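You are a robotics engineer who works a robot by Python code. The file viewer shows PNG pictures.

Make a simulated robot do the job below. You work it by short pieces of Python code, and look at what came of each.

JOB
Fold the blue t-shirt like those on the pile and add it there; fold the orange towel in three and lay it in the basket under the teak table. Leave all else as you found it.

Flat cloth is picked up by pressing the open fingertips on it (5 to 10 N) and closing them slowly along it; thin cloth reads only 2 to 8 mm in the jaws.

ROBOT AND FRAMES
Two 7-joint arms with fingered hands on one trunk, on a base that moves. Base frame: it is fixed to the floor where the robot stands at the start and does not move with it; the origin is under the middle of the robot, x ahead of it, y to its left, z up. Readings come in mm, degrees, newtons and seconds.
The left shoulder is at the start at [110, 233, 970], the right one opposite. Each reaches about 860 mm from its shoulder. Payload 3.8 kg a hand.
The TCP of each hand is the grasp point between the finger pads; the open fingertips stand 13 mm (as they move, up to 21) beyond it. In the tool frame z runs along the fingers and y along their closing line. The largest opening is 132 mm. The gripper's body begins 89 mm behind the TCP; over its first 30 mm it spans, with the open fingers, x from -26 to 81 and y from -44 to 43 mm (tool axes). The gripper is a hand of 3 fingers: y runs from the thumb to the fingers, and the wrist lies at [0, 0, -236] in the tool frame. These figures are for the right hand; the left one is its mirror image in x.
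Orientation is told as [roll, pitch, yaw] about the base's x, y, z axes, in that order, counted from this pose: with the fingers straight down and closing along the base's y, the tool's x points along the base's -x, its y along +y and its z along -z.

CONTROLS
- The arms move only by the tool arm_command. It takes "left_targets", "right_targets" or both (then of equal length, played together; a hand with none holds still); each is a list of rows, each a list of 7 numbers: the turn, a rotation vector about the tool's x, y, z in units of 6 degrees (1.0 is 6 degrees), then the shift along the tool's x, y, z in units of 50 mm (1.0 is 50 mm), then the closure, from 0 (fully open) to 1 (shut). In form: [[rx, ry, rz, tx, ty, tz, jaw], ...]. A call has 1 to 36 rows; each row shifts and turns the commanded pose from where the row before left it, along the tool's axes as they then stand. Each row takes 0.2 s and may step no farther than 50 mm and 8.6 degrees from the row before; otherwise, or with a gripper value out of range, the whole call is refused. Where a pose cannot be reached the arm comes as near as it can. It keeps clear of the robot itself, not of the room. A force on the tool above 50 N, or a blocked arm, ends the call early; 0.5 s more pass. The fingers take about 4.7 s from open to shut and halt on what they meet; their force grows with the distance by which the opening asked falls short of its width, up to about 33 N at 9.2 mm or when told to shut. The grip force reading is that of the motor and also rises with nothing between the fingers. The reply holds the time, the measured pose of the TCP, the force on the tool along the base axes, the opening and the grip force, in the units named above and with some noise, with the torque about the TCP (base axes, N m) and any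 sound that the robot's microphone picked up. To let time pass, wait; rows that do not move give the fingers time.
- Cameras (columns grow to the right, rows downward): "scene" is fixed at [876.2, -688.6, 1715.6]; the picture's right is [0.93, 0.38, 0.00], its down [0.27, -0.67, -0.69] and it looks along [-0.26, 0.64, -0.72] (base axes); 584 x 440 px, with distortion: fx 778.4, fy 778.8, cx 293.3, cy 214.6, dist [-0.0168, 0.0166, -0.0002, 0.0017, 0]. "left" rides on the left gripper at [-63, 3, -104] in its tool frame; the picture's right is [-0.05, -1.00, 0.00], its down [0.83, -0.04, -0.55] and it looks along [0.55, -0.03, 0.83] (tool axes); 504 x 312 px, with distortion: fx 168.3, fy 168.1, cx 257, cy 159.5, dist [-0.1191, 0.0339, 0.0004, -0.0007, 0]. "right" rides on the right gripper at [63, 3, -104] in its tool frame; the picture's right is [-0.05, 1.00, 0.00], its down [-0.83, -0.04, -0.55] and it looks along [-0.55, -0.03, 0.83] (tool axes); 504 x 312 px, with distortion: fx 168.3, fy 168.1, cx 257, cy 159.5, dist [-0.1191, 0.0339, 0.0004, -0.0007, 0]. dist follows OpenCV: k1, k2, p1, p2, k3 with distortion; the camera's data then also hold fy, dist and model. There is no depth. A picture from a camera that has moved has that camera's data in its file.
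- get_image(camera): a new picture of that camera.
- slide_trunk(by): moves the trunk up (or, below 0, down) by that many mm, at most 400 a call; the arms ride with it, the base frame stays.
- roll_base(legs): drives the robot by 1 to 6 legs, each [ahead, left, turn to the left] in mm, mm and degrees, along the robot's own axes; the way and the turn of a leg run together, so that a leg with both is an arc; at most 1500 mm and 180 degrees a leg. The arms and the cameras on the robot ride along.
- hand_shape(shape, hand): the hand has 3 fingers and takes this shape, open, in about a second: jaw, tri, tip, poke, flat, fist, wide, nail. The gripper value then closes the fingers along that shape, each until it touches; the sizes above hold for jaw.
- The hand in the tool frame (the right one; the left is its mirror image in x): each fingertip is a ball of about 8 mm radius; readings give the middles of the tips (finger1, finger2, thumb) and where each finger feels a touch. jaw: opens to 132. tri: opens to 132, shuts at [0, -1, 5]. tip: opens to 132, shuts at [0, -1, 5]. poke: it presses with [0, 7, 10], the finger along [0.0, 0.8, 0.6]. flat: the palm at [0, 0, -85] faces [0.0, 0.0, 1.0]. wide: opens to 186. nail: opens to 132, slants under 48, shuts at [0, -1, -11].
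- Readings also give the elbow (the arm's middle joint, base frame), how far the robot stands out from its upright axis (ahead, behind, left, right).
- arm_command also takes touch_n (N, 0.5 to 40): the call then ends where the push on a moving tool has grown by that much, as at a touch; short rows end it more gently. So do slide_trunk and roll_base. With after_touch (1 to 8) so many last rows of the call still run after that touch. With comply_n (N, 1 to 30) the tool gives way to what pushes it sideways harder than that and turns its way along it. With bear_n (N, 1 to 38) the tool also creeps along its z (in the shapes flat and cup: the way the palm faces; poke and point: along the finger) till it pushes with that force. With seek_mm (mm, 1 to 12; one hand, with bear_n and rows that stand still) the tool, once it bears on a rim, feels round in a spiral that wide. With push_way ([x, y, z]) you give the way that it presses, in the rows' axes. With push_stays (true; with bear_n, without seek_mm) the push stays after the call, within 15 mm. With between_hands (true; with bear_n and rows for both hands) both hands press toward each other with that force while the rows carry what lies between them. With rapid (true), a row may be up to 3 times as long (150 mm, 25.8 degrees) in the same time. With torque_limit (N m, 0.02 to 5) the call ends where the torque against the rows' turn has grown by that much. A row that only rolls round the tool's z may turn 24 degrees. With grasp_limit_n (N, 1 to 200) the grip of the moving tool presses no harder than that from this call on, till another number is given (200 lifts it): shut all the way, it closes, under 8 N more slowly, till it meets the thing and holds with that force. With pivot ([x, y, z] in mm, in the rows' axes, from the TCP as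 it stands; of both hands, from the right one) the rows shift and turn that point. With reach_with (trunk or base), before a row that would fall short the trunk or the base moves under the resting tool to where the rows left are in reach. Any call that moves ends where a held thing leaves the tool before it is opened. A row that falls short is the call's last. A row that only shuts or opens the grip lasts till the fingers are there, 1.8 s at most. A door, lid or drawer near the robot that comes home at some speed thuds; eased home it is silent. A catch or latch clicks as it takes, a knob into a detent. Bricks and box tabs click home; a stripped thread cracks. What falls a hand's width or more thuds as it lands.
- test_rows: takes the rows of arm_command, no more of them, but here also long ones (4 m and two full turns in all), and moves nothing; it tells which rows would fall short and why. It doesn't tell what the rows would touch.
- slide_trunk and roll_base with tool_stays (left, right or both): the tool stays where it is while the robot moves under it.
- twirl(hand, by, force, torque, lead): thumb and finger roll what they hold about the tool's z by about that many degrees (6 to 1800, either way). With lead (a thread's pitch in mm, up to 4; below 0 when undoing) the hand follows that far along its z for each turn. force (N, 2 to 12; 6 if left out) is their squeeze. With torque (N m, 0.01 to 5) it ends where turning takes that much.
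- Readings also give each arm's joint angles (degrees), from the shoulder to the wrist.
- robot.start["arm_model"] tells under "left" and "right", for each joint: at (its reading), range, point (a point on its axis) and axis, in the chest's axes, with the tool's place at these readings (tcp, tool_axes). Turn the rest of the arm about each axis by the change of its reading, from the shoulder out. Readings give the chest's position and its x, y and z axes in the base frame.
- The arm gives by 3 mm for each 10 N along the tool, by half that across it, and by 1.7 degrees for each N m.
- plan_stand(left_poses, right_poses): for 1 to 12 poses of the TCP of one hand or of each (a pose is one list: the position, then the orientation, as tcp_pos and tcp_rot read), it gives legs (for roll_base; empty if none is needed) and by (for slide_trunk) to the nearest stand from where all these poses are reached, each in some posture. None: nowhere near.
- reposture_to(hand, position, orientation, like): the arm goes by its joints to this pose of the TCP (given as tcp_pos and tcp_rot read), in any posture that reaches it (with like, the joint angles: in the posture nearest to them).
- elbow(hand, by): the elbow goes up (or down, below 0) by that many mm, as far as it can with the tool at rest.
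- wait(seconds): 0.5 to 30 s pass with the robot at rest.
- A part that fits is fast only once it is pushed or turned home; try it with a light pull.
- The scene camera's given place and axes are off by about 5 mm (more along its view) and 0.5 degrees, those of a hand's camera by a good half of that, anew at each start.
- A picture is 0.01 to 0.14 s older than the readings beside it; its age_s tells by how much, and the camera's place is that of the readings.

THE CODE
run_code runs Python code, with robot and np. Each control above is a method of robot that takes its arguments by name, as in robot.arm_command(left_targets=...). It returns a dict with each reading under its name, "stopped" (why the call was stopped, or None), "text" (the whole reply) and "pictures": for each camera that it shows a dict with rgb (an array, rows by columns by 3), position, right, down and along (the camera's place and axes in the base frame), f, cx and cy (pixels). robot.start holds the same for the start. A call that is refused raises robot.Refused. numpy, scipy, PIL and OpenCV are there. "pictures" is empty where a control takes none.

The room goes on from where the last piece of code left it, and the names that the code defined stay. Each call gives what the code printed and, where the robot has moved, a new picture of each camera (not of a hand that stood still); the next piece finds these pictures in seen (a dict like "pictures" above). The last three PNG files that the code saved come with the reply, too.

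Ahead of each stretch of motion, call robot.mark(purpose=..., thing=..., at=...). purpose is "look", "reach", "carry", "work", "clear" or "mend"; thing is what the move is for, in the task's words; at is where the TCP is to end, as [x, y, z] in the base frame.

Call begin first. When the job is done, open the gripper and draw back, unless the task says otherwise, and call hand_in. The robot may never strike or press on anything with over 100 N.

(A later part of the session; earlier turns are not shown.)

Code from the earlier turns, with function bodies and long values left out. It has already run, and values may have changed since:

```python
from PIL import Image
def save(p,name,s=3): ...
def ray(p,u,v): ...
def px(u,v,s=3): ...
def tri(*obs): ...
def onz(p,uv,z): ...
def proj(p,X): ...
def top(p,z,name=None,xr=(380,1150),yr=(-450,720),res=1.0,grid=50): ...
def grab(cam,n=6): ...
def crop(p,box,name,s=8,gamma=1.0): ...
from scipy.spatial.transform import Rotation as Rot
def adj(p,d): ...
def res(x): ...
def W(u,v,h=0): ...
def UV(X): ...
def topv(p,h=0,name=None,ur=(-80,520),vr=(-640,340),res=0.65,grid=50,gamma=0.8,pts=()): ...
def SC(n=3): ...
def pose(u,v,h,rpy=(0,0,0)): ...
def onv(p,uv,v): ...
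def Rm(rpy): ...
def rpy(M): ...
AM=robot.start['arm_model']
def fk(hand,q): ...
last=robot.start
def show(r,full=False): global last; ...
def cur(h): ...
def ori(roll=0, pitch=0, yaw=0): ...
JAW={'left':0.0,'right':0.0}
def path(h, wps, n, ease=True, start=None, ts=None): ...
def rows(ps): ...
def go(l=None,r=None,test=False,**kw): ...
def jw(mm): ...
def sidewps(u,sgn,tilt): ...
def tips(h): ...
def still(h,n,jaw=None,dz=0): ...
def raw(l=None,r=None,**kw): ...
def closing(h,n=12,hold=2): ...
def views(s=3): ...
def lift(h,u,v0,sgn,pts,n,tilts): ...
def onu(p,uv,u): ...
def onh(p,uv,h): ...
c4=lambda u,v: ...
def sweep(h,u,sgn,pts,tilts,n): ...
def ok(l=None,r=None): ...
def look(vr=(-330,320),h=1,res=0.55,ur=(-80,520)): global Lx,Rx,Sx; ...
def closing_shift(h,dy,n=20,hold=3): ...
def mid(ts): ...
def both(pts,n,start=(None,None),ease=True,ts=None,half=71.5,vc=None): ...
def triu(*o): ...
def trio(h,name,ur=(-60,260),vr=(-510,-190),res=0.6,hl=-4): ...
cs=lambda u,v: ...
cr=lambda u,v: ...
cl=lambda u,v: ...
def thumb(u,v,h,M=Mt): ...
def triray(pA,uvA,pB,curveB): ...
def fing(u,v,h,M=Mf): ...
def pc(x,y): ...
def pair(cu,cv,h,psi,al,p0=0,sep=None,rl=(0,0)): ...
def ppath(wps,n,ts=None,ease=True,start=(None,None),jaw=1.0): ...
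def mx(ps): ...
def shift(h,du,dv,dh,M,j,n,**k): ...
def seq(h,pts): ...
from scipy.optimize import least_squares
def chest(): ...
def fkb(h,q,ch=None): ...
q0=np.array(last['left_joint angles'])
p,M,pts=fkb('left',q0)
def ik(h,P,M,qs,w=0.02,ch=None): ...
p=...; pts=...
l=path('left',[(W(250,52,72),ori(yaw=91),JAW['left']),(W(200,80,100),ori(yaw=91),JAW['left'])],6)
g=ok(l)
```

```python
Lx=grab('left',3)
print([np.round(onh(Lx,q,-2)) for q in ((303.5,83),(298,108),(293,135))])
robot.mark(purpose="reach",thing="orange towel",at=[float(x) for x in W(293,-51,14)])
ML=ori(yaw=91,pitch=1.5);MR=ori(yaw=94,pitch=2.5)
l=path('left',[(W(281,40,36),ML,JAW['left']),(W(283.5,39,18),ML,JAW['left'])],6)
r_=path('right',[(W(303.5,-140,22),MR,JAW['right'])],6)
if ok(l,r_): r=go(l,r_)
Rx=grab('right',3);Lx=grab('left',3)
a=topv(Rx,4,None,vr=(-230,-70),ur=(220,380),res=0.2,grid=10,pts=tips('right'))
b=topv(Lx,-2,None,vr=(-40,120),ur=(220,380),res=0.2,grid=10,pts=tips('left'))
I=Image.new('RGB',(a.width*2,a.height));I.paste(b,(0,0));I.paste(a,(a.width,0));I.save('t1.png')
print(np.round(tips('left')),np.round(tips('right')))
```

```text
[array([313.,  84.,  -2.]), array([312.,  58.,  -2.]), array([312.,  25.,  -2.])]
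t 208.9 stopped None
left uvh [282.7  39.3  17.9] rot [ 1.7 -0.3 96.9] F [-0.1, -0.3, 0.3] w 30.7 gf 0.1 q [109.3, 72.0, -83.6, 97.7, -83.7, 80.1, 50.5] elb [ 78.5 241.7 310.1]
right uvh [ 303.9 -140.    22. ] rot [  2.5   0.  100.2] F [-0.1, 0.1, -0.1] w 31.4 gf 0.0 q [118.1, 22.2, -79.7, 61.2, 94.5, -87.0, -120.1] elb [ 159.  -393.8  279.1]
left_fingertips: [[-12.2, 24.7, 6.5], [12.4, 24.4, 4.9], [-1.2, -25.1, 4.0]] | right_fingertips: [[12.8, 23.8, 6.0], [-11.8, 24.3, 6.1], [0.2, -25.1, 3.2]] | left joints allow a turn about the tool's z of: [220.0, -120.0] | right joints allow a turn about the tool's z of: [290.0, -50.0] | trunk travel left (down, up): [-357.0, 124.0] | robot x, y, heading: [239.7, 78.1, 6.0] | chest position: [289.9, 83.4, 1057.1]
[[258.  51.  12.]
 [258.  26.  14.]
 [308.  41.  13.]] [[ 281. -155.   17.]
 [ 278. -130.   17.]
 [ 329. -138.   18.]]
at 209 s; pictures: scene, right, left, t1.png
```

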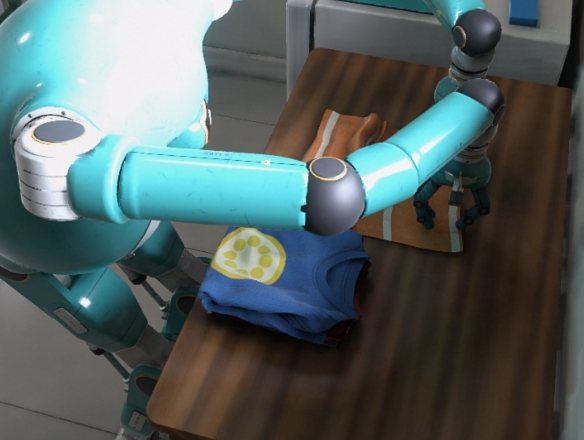

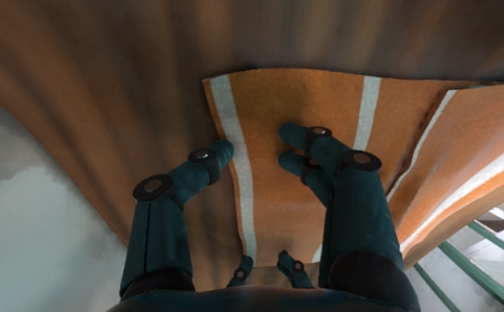

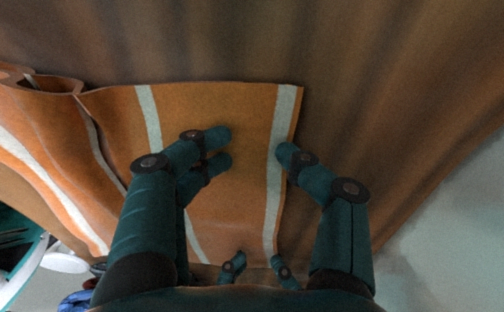

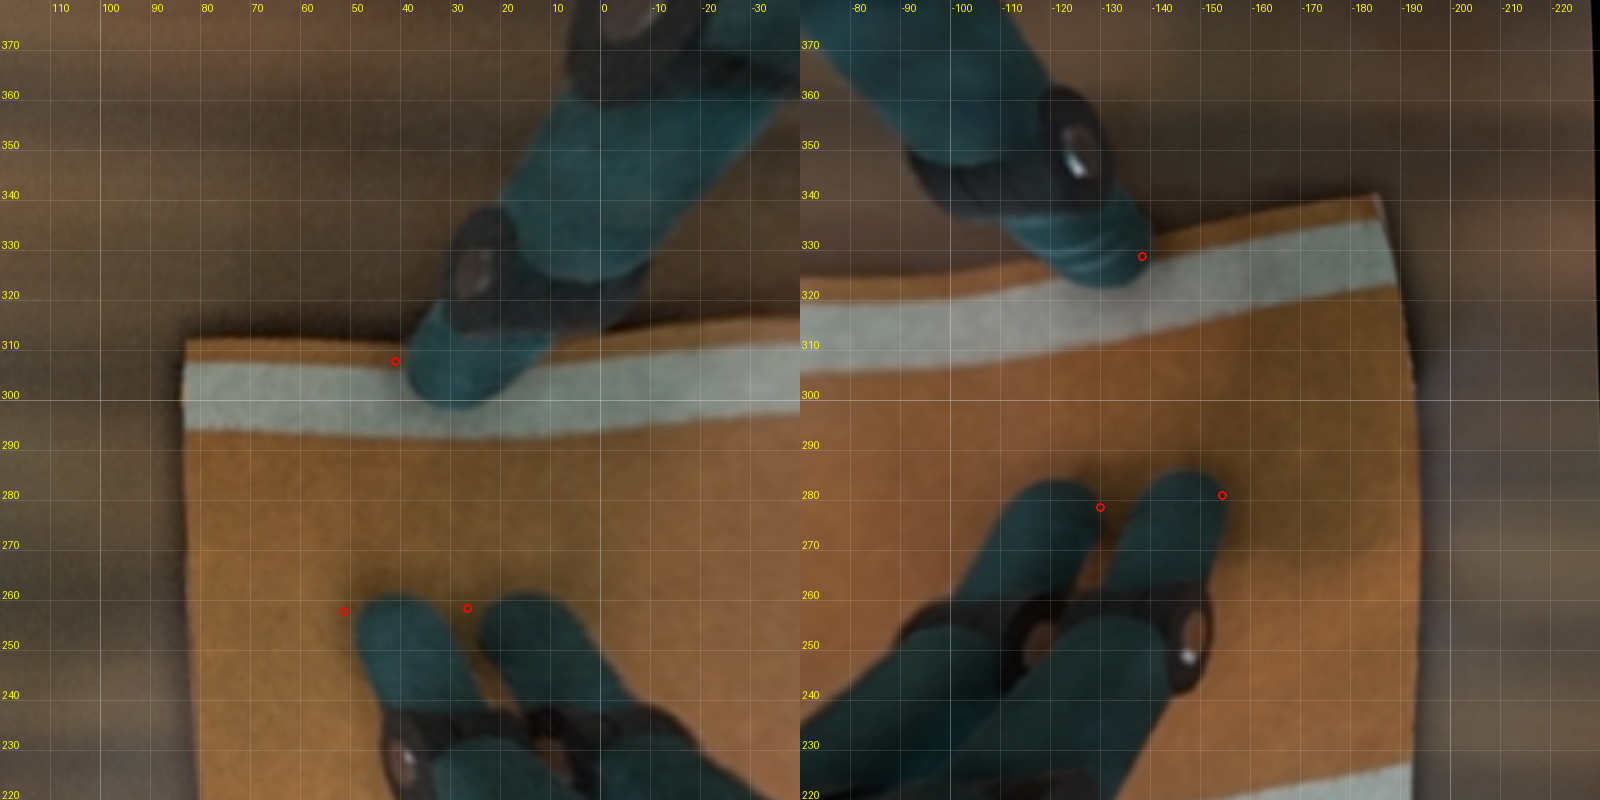

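```python
l=path('left',[(W(282,39.3,11),ML,JAW['left'])],2)
r_=path('right',[(W(301.5,-140,16.5),MR,JAW['right'])],2)
r=raw(rows(l)+still('left',3,dz=2),rows(r_)+still('right',3,dz=2),bear_n=7)
print(np.round(tips('left')),np.round(tips('right')))
r=raw(closing('left',8,2),closing('right',8,2),bear_n=7)
Rx=grab('right',3);Lx=grab('left',3)
crop(Rx,(130,40,400,290),'b.png',4,0.7);crop(Lx,(130,40,400,290),'c.png',4,0.6)
```

```text
t 210.4 stopped None
left uvh [282.6  39.1   9.4] rot [ 1.5  0.1 96.9] F [-0.8, 1.5, 7.4] w 33.9 gf 0.0 q [108.2, 71.9, -83.6, 97.6, -84.3, 78.8, 50.2] elb [ 78.6 242.5 304.9]
right uvh [ 301.9 -140.    15.1] rot [ 1.7 -0.2 99.7] F [1.4, -0.5, 9.2] w 33.3 gf 0.1 q [117.3, 22.5, -79.8, 62.6, 93.3, -86.0, -118.6] elb [ 158.9 -396.8  275.1]
left_fingertips: [[-12.2, 24.2, 3.9], [12.4, 24.4, 4.9], [-1.2, -25.1, 4.0]] | right_fingertips: [[11.6, 23.9, 4.6], [-12.0, 23.8, 4.8], [-0.5, -25.9, 4.1]] | left joints allow a turn about the tool's z of: [220.0, -120.0] | right joints allow a turn about the tool's z of: [290.0, -50.0] | trunk travel left (down, up): [-357.0, 124.0] | robot x, y, heading: [239.7, 78.1, 6.0] | chest position: [288.8, 82.9, 1057.2]
[[258.  51.   6.]
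 [258.  26.   5.]
 [308.  41.   5.]] [[ 279. -153.   11.]
 [ 277. -130.   11.]
 [ 328. -138.   10.]]
t 213.9 stopped None
left uvh [282.   38.5   7. ] rot [ 1.4  0.2 96.9] F [0.0, -0.2, 6.3] w 10.2 gf 33.1 q [107.9, 71.9, -83.6, 97.9, -84.5, 78.5, 50.4] elb [ 77.6 242.9 304.1]
right uvh [ 300.2 -139.8   12.5] rot [ 2.3 -0.2 99.7] F [-0.4, -0.2, 7.3] w 9.9 gf 33.3 q [117.0, 22.3, -79.6, 62.3, 93.4, -86.2, -118.8] elb [ 159.1 -396.1  272. ]
left_mean force: [-0.26, 0.28, 6.46] | left_fingertips: [[-12.1, 7.9, 3.5], [12.4, 7.3, 1.9], [0.0, -8.3, 1.0]] | right_mean force: [-0.3, -0.3, 6.43] | right_fingertips: [[12.3, 8.1, 2.4], [-12.2, 8.6, 2.7], [0.2, -7.0, 0.6]] | left joints allow a turn about the tool's z of: [220.0, -120.0] | right joints allow a turn about the tool's z of: [290.0, -50.0] | trunk travel left (down, up): [-357.0, 124.0] | robot x, y, heading: [239.7, 78.1, 6.0] | chest position: [288.9, 82.8, 1057.2]
at 214 s; pictures: scene, right, left, b.png, c.png
```

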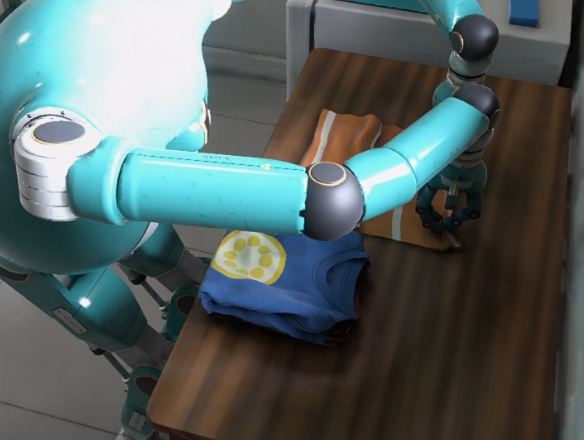

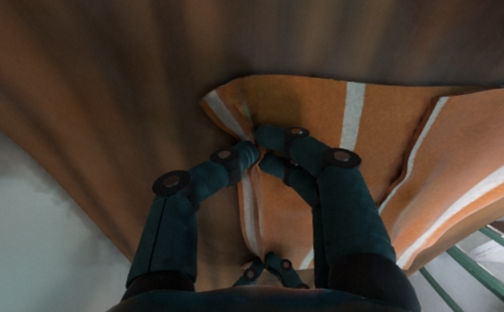

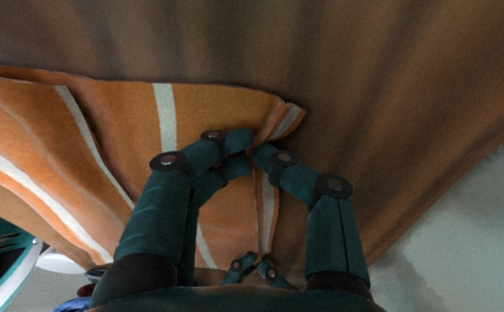

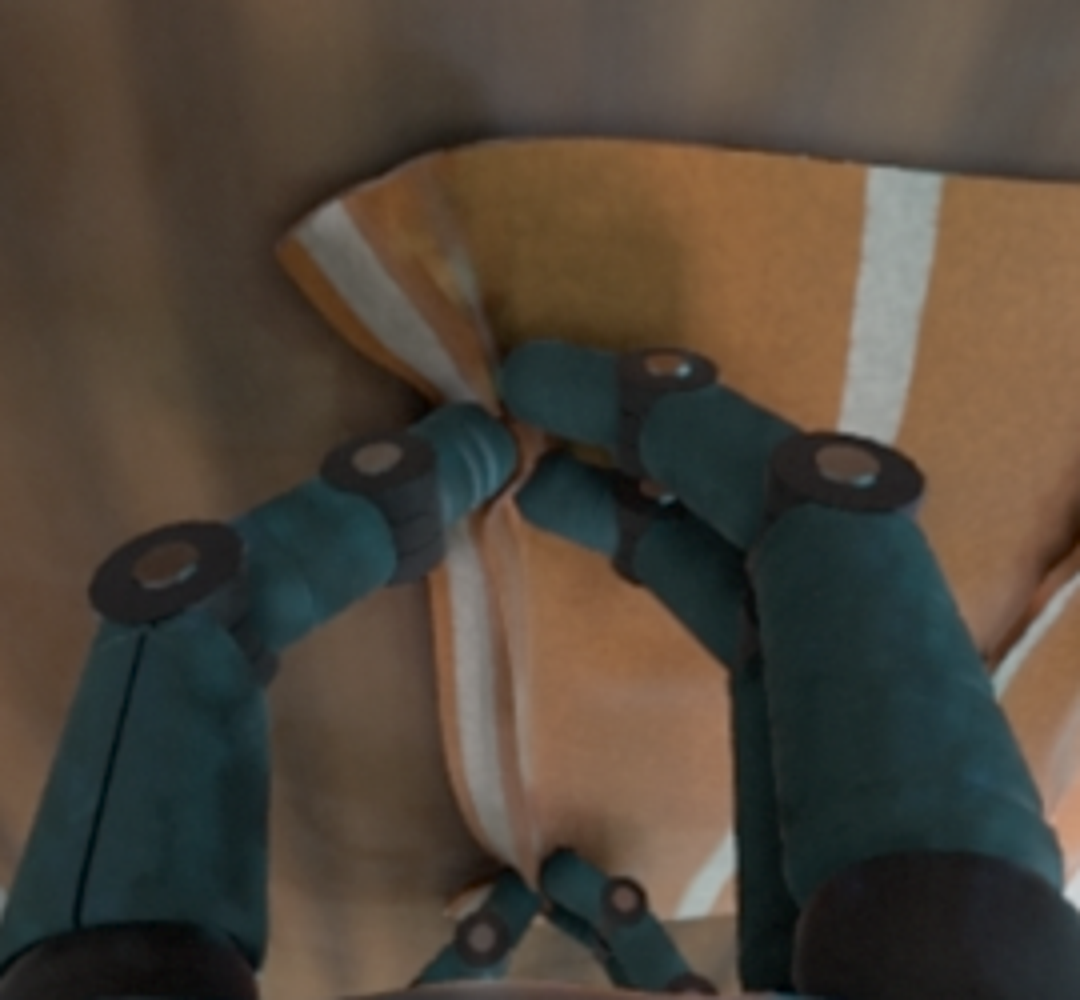

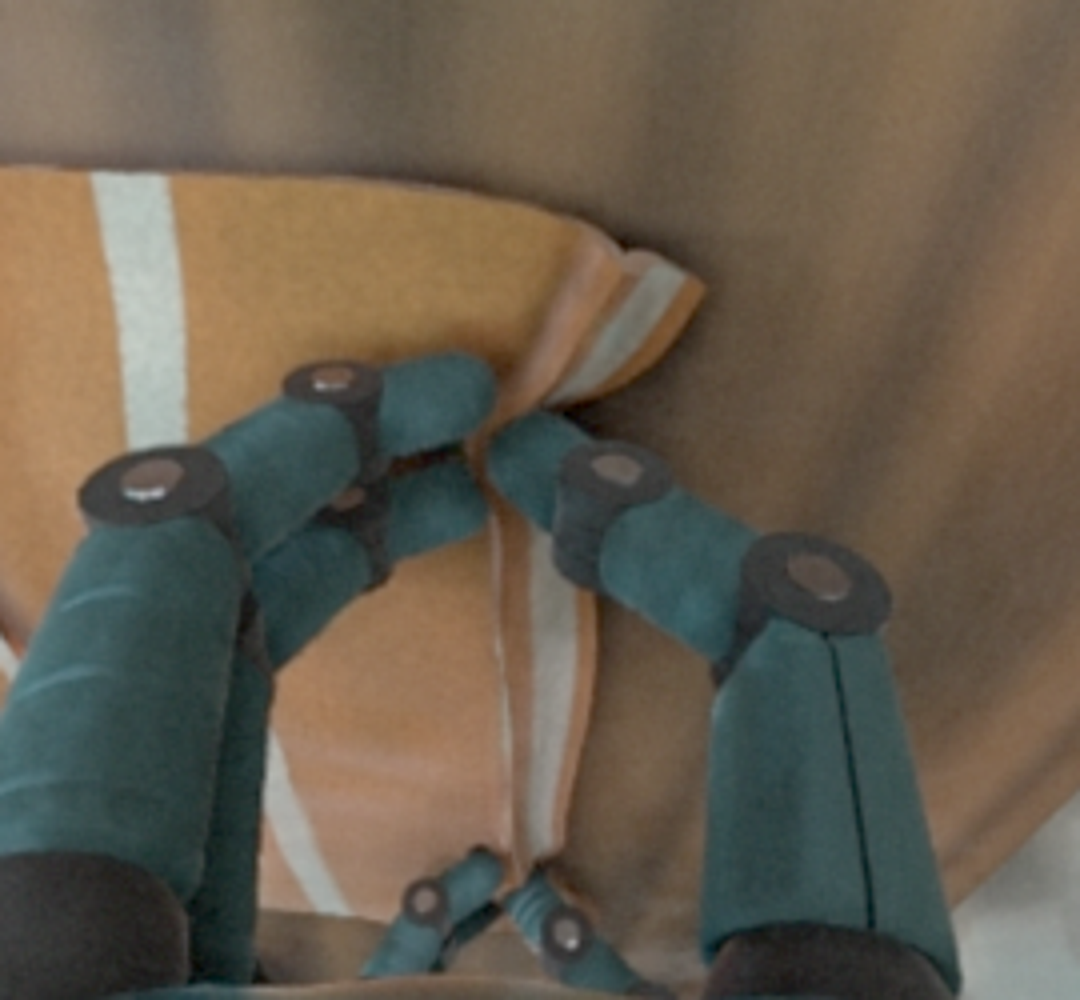

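```python
robot.mark(purpose="work",thing="orange towel",at=[float(x) for x in W(325,-51,32)])
SEP=180.
l,r_=ppath([(300,-50.5,24,93,-1),(325,-51,32,90,0)],6)
if ok(l,r_): r=go(l,r_)
look(vr=(-300,200),h=6,res=0.55,ur=(-40,500))
```

```text
t 215.5 stopped None
left uvh [325.1  39.1  22.5] rot [ 0.3 -0.3 96. ] F [-0.1, -1.4, 0.1] w 9.4 gf 33.4 q [109.7, 67.4, -82.5, 87.6, -84.1, 81.1, 44.3] elb [ 94.3 221.9 303.9]
right uvh [ 325.9 -141.    28.9] rot [ 0.1  0.1 96.3] F [-0.4, 1.2, -0.2] w 9.4 gf 33.3 q [118.7, 21.1, -79.0, 57.0, 92.5, -86.9, -118.9] elb [ 157.8 -386.9  281.1]
left_fingertips: [[-12.4, 6.2, 2.6], [12.4, 7.3, 1.9], [0.5, -7.0, 0.5]] | right_fingertips: [[12.3, 8.1, 2.4], [-12.2, 8.6, 2.7], [-0.6, -5.6, 1.7]] | left joints allow a turn about the tool's z of: [210.0, -130.0] | right joints allow a turn about the tool's z of: [290.0, -50.0] | trunk travel left (down, up): [-357.0, 124.0] | robot x, y, heading: [239.7, 78.1, 6.0] | chest position: [290.0, 83.4, 1057.0]
at 216 s; pictures: scene, right, left, t1.png, b.png, c.png
```

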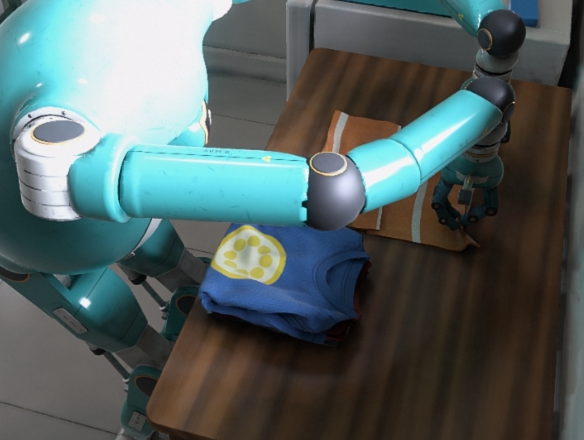

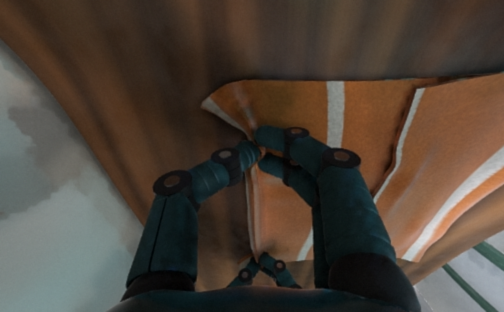

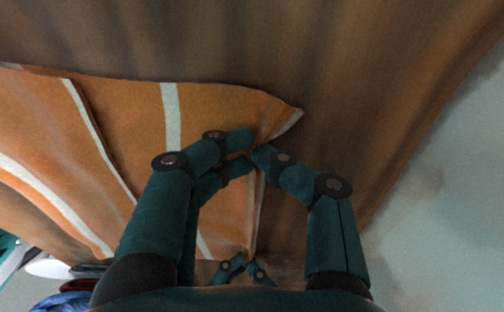

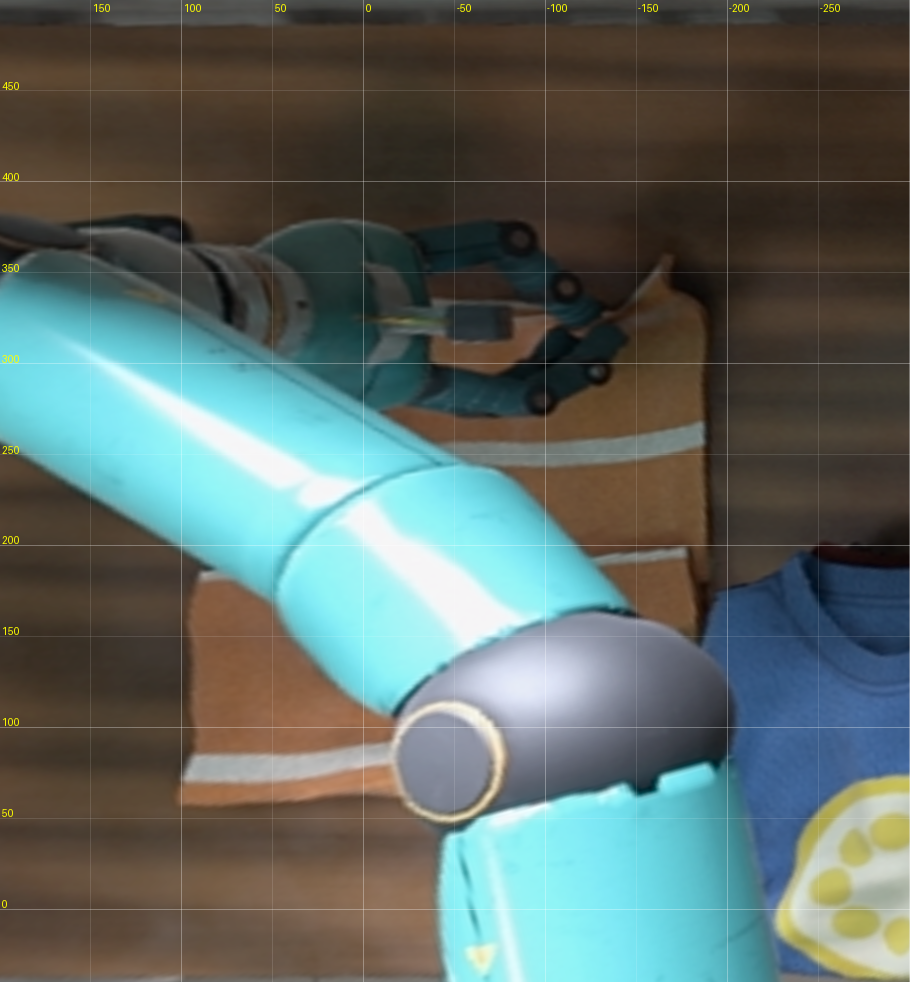

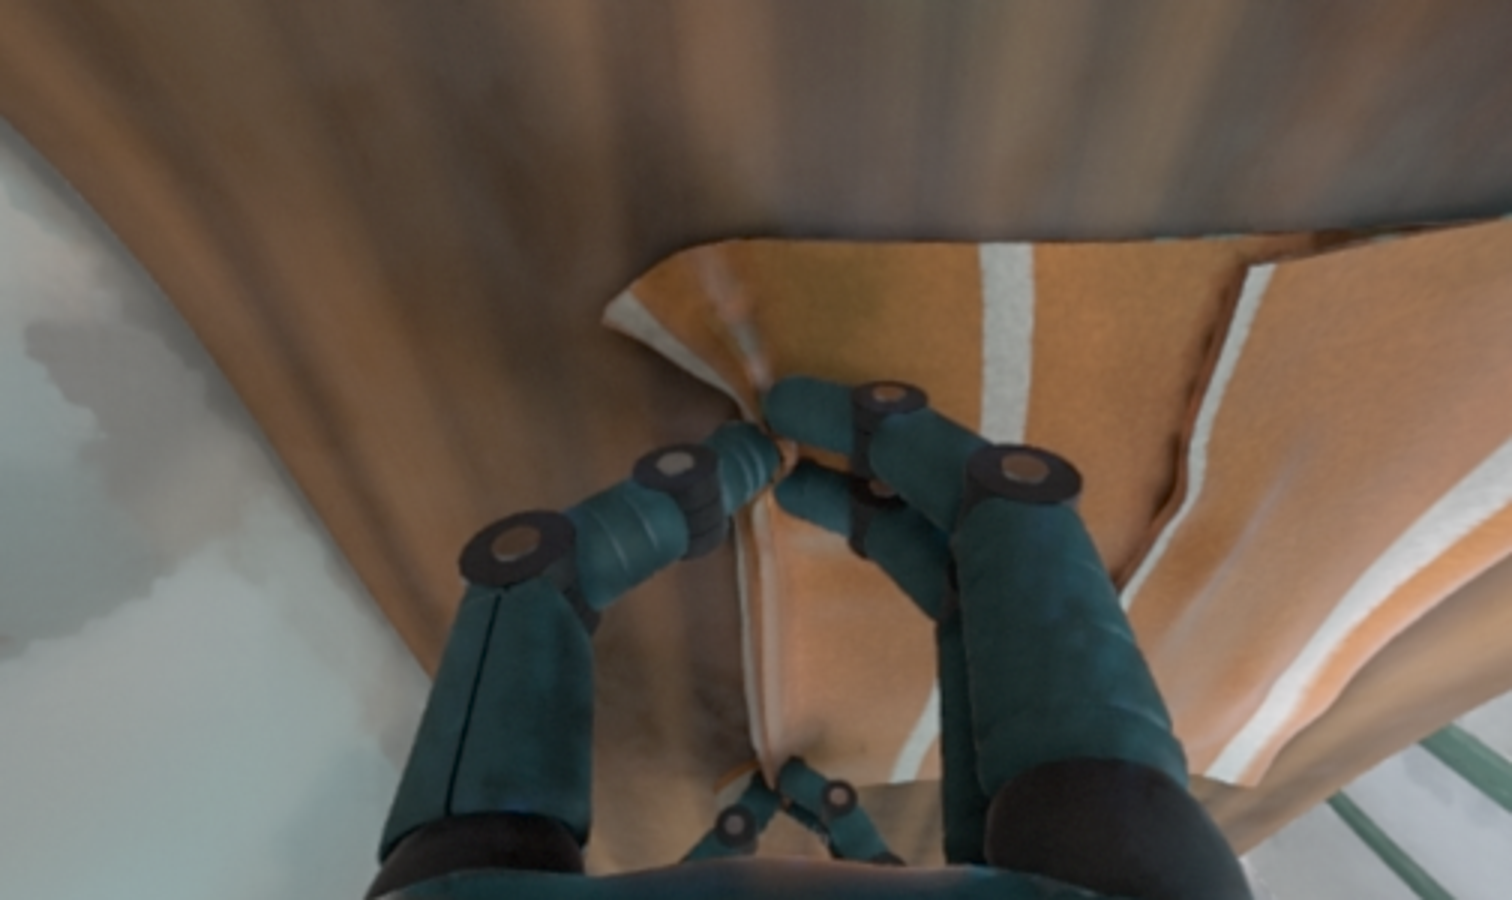

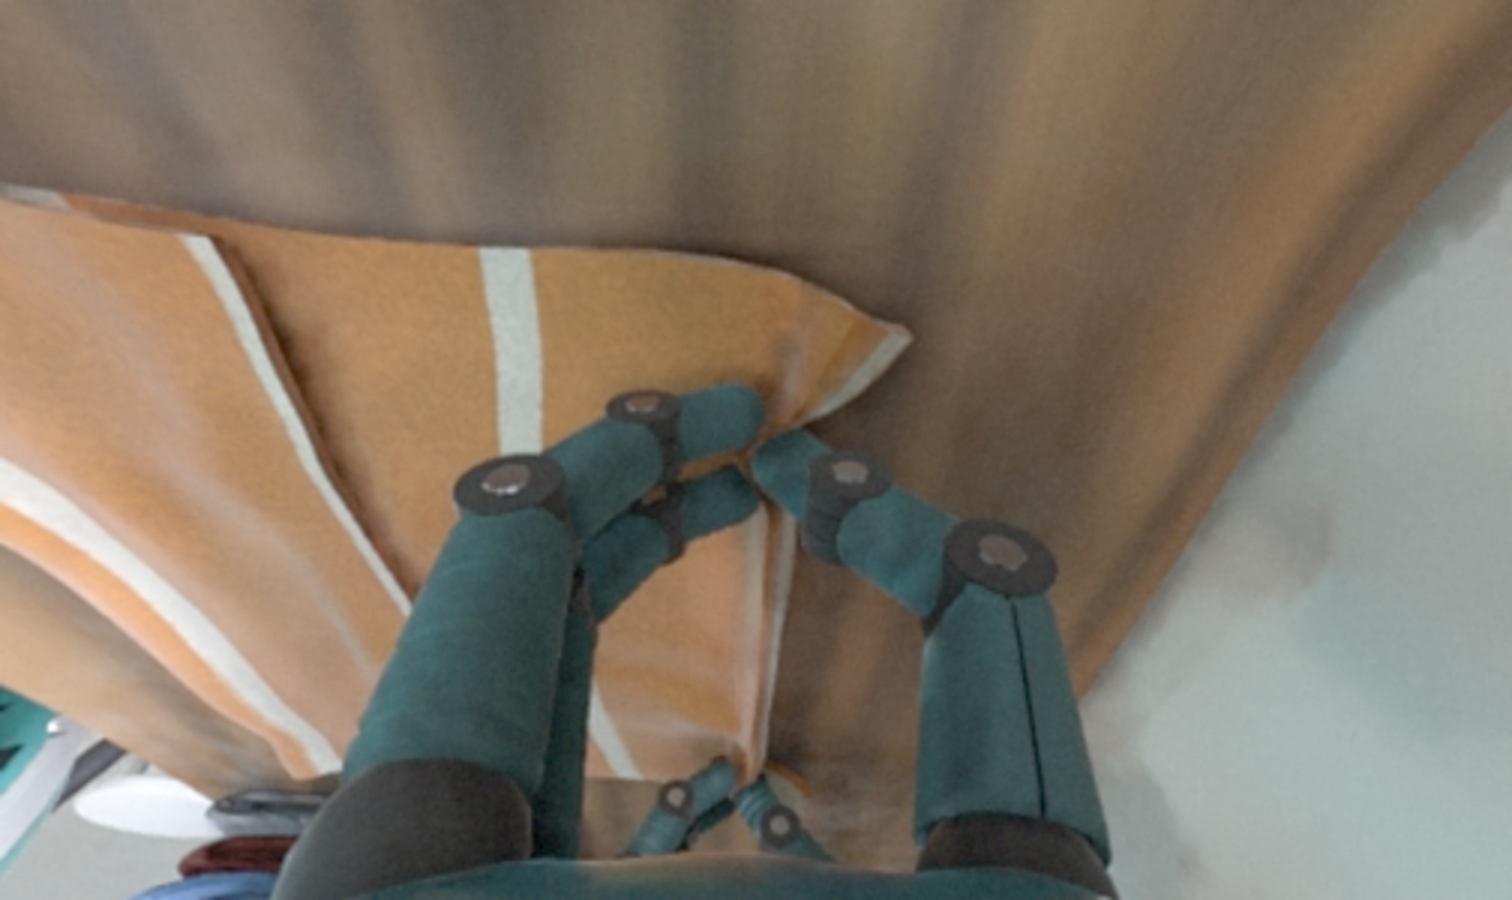

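```python
robot.mark(purpose="work",thing="orange towel",at=[float(x) for x in W(120,-48,34)])
SEP=177.
l,r_=ppath([(312,-51,62,90,-1),(283,-50,88,90,-3)],6)
if ok(l,r_):
    r=go(l,r_)
    r=show(robot.roll_base(legs=[[-120,0,0]]))
    look(vr=(-300,200),h=8,res=0.55,ur=(-40,400))
```

```text
t 217.3 stopped None
left uvh [283.2  39.4  82.1] rot [ 2.8  0.  96. ] F [0.1, -0.5, 0.2] w 9.4 gf 32.9 q [114.1, 73.4, -79.4, 96.3, -78.7, 88.5, 48.2] elb [ 74.4 242.  331.1]
right uvh [ 283.  -138.7   87.6] rot [ 3.  -0.2 95.7] F [-0.1, 0.4, -0.2] w 9.1 gf 33.5 q [122.9, 25.7, -75.9, 67.4, 98.0, -92.6, -111.1] elb [ 159.  -405.2  311.9]
left_fingertips: [[-12.4, 6.2, 2.6], [12.4, 7.3, 1.9], [0.5, -7.0, 0.5]] | right_fingertips: [[12.3, 8.1, 2.4], [-12.2, 8.6, 2.7], [-0.6, -5.6, 1.7]] | left joints allow a turn about the tool's z of: [220.0, -120.0] | right joints allow a turn about the tool's z of: [290.0, -60.0] | trunk travel left (down, up): [-357.0, 124.0] | robot x, y, heading: [239.7, 78.1, 6.0] | chest position: [290.0, 83.3, 1056.3]
t 218.9 stopped None
left uvh [163.5  40.   82.2] rot [ 2.8  0.  96.1] F [0.0, -0.4, 0.0] w 9.4 gf 32.6 q [114.0, 73.4, -79.4, 96.2, -78.7, 88.5, 48.2] elb [-45.2 242.4 331.1]
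right uvh [ 163.8 -137.6   87.7] rot [ 2.9 -0.2 95.8] F [-0.3, 0.2, 0.0] w 9.1 gf 33.2 q [122.9, 25.6, -75.9, 67.3, 97.9, -92.6, -111.2] elb [  40.2 -404.9  312. ]
left_fingertips: [[-12.4, 6.2, 2.6], [12.4, 7.3, 1.9], [0.5, -7.0, 0.5]] | right_fingertips: [[12.3, 8.1, 2.4], [-12.2, 8.6, 2.7], [-0.6, -5.6, 1.7]] | trunk travel left (down, up): [-357.0, 124.0] | robot x, y, heading: [126.1, 67.2, 6.0] | chest position: [171.2, 71.0, 1056.5]
at 219 s; pictures: scene, right, left, t1.png, b.png, c.png
```

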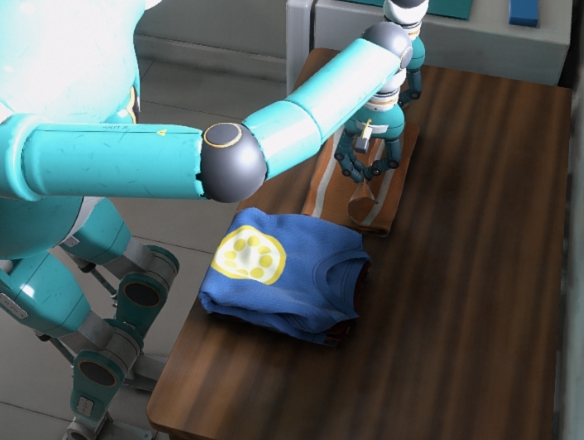

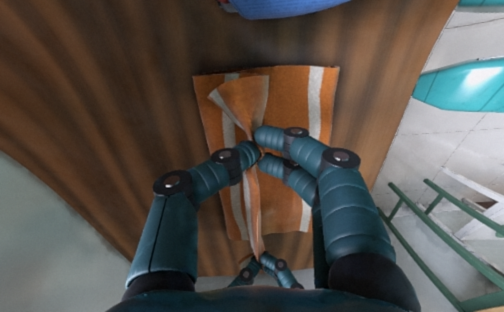

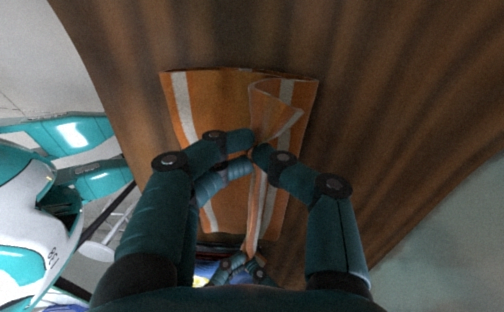

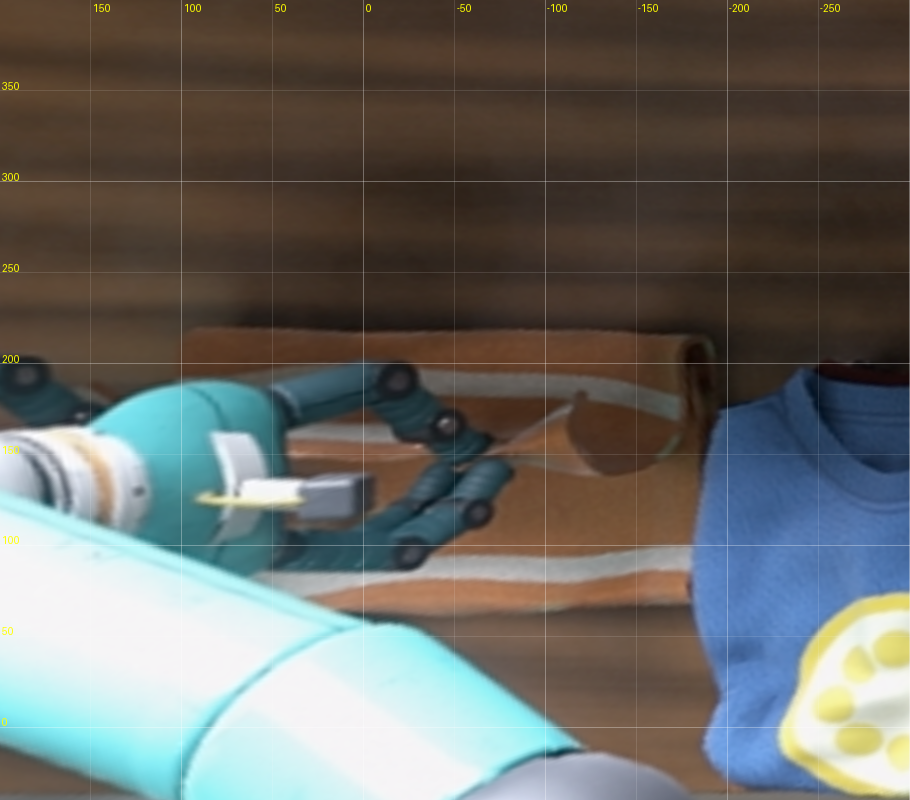

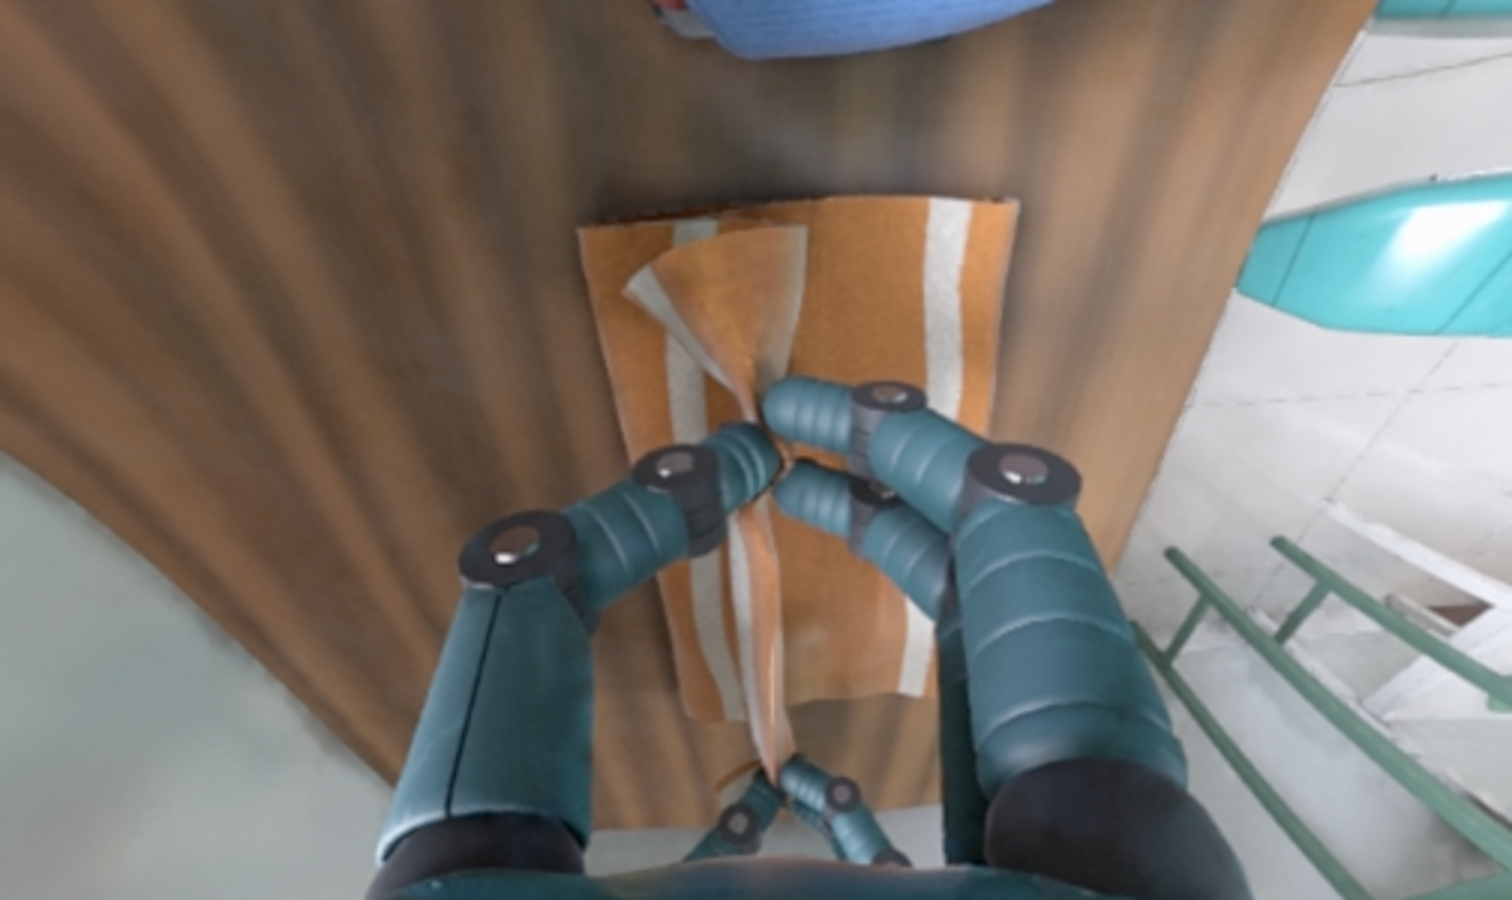

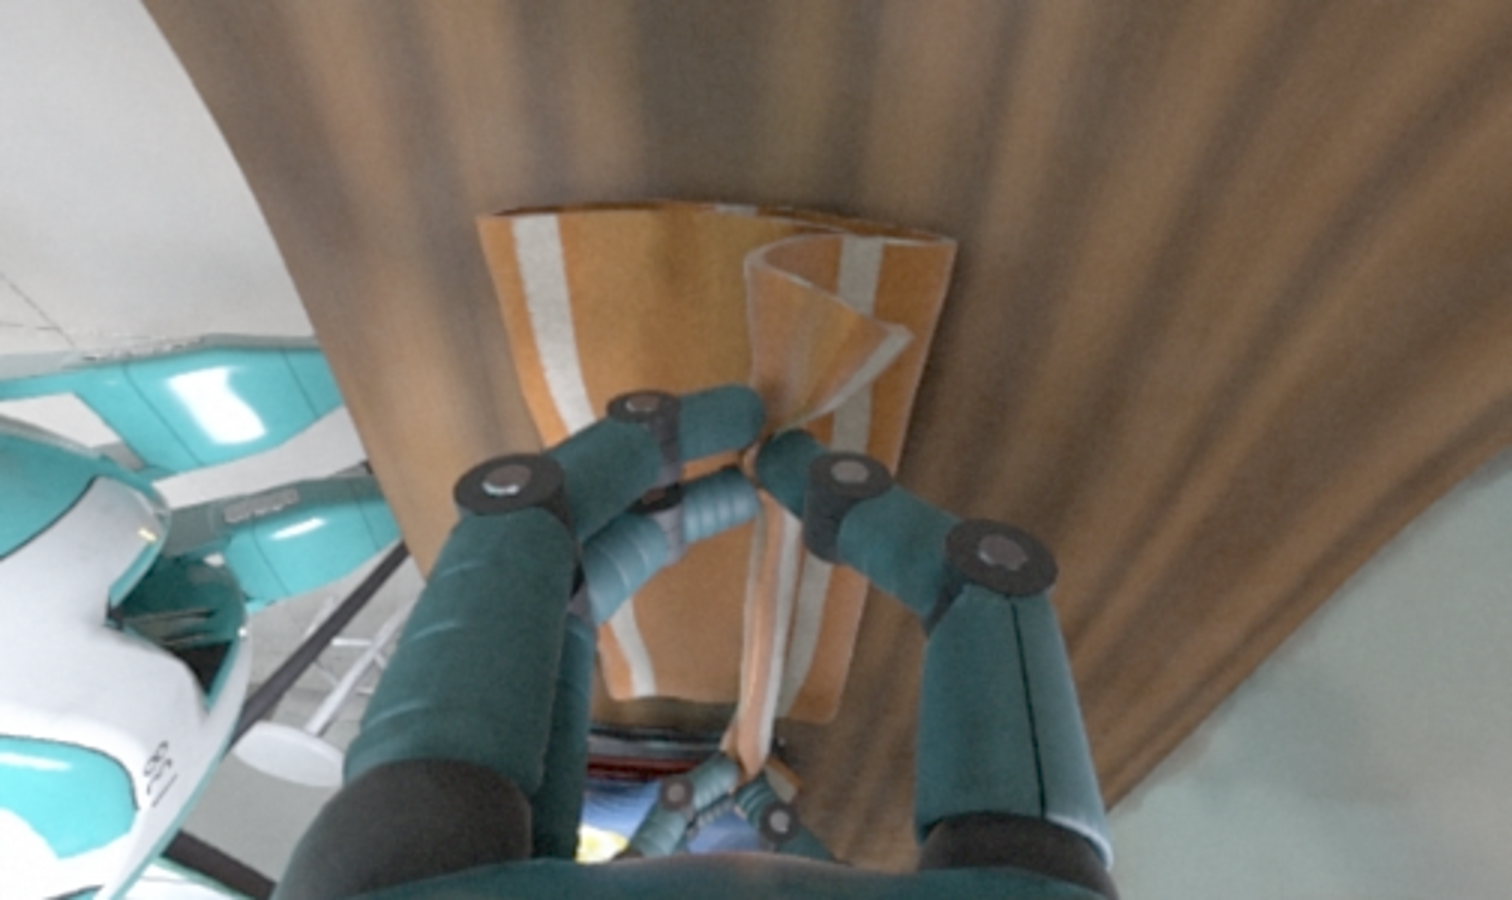

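```python
for nm,q,h_ in (('fold2',(578,230),12),('s4',(695,222),12),('fold1',(1019,203),8),('s2',(948,198),8),('fold1 mid',(992,420),8)):
    print('R',nm,np.round(onh(Rx,px(*q),h_)))
for nm,q,h_ in (('fold2',(957,241),6),('s4',(863,239),6),('fold1',(477,218),2),('s2',(535,215),2),('fold1 mid',(535,430),2)):
    print('L',nm,np.round(onh(Lx,px(*q),h_)))
```

```text
R fold2 [ 221. -184.   12.]
R s4 [ 183. -183.   12.]
R fold1 [  72. -184.    8.]
R s2 [  98. -186.    8.]
R fold1 mid [  68. -100.    8.]
L fold2 [220.  82.   6.]
L s4 [189.  80.   6.]
L fold1 [54. 81.  2.]
L s2 [76. 82.  2.]
L fold1 mid [60. -4.  2.]
at 219 s; pictures: none, as the robot has not moved
```

```python
l,r_=ppath([(138,-49,62,92,-2),(123,-49,34,93,0)],6)
if ok(l,r_): r=go(l,r_)
Rx=grab('right',3);Lx=grab('left',3);crop(Rx,(0,0,504,300),'b.png',3,0.7);crop(Lx,(0,0,504,300),'c.png',3,0.6)
```

```text
t 220.7 stopped None
left uvh [117.7  39.6  27.9] rot [ 0.2  0.1 98.7] F [0.1, -0.2, 0.2] w 9.4 gf 33.0 q [107.7, 78.6, -80.7, 110.9, -85.5, 79.6, 59.1] elb [-68.8 267.9 316.1]
right uvh [ 126.7 -137.5   34.1] rot [ 0.   0.2 99. ] F [-0.4, 0.1, 0.4] w 9.1 gf 33.5 q [118.0, 27.7, -78.2, 81.4, 91.7, -87.1, -103.7] elb [  43.6 -423.3  285.1]
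left_fingertips: [[-12.4, 6.2, 2.6], [12.4, 7.3, 1.9], [0.5, -7.0, 0.5]] | right_fingertips: [[12.3, 8.1, 2.4], [-12.2, 8.6, 2.7], [-0.6, -5.6, 1.7]] | left joints allow a turn about the tool's z of: [230.0, -110.0] | right joints allow a turn about the tool's z of: [280.0, -60.0] | trunk travel left (down, up): [-357.0, 124.0] | robot x, y, heading: [125.7, 67.2, 6.0] | chest position: [171.3, 71.0, 1056.5]
at 221 s; pictures: scene, right, left, b.png, c.png
```

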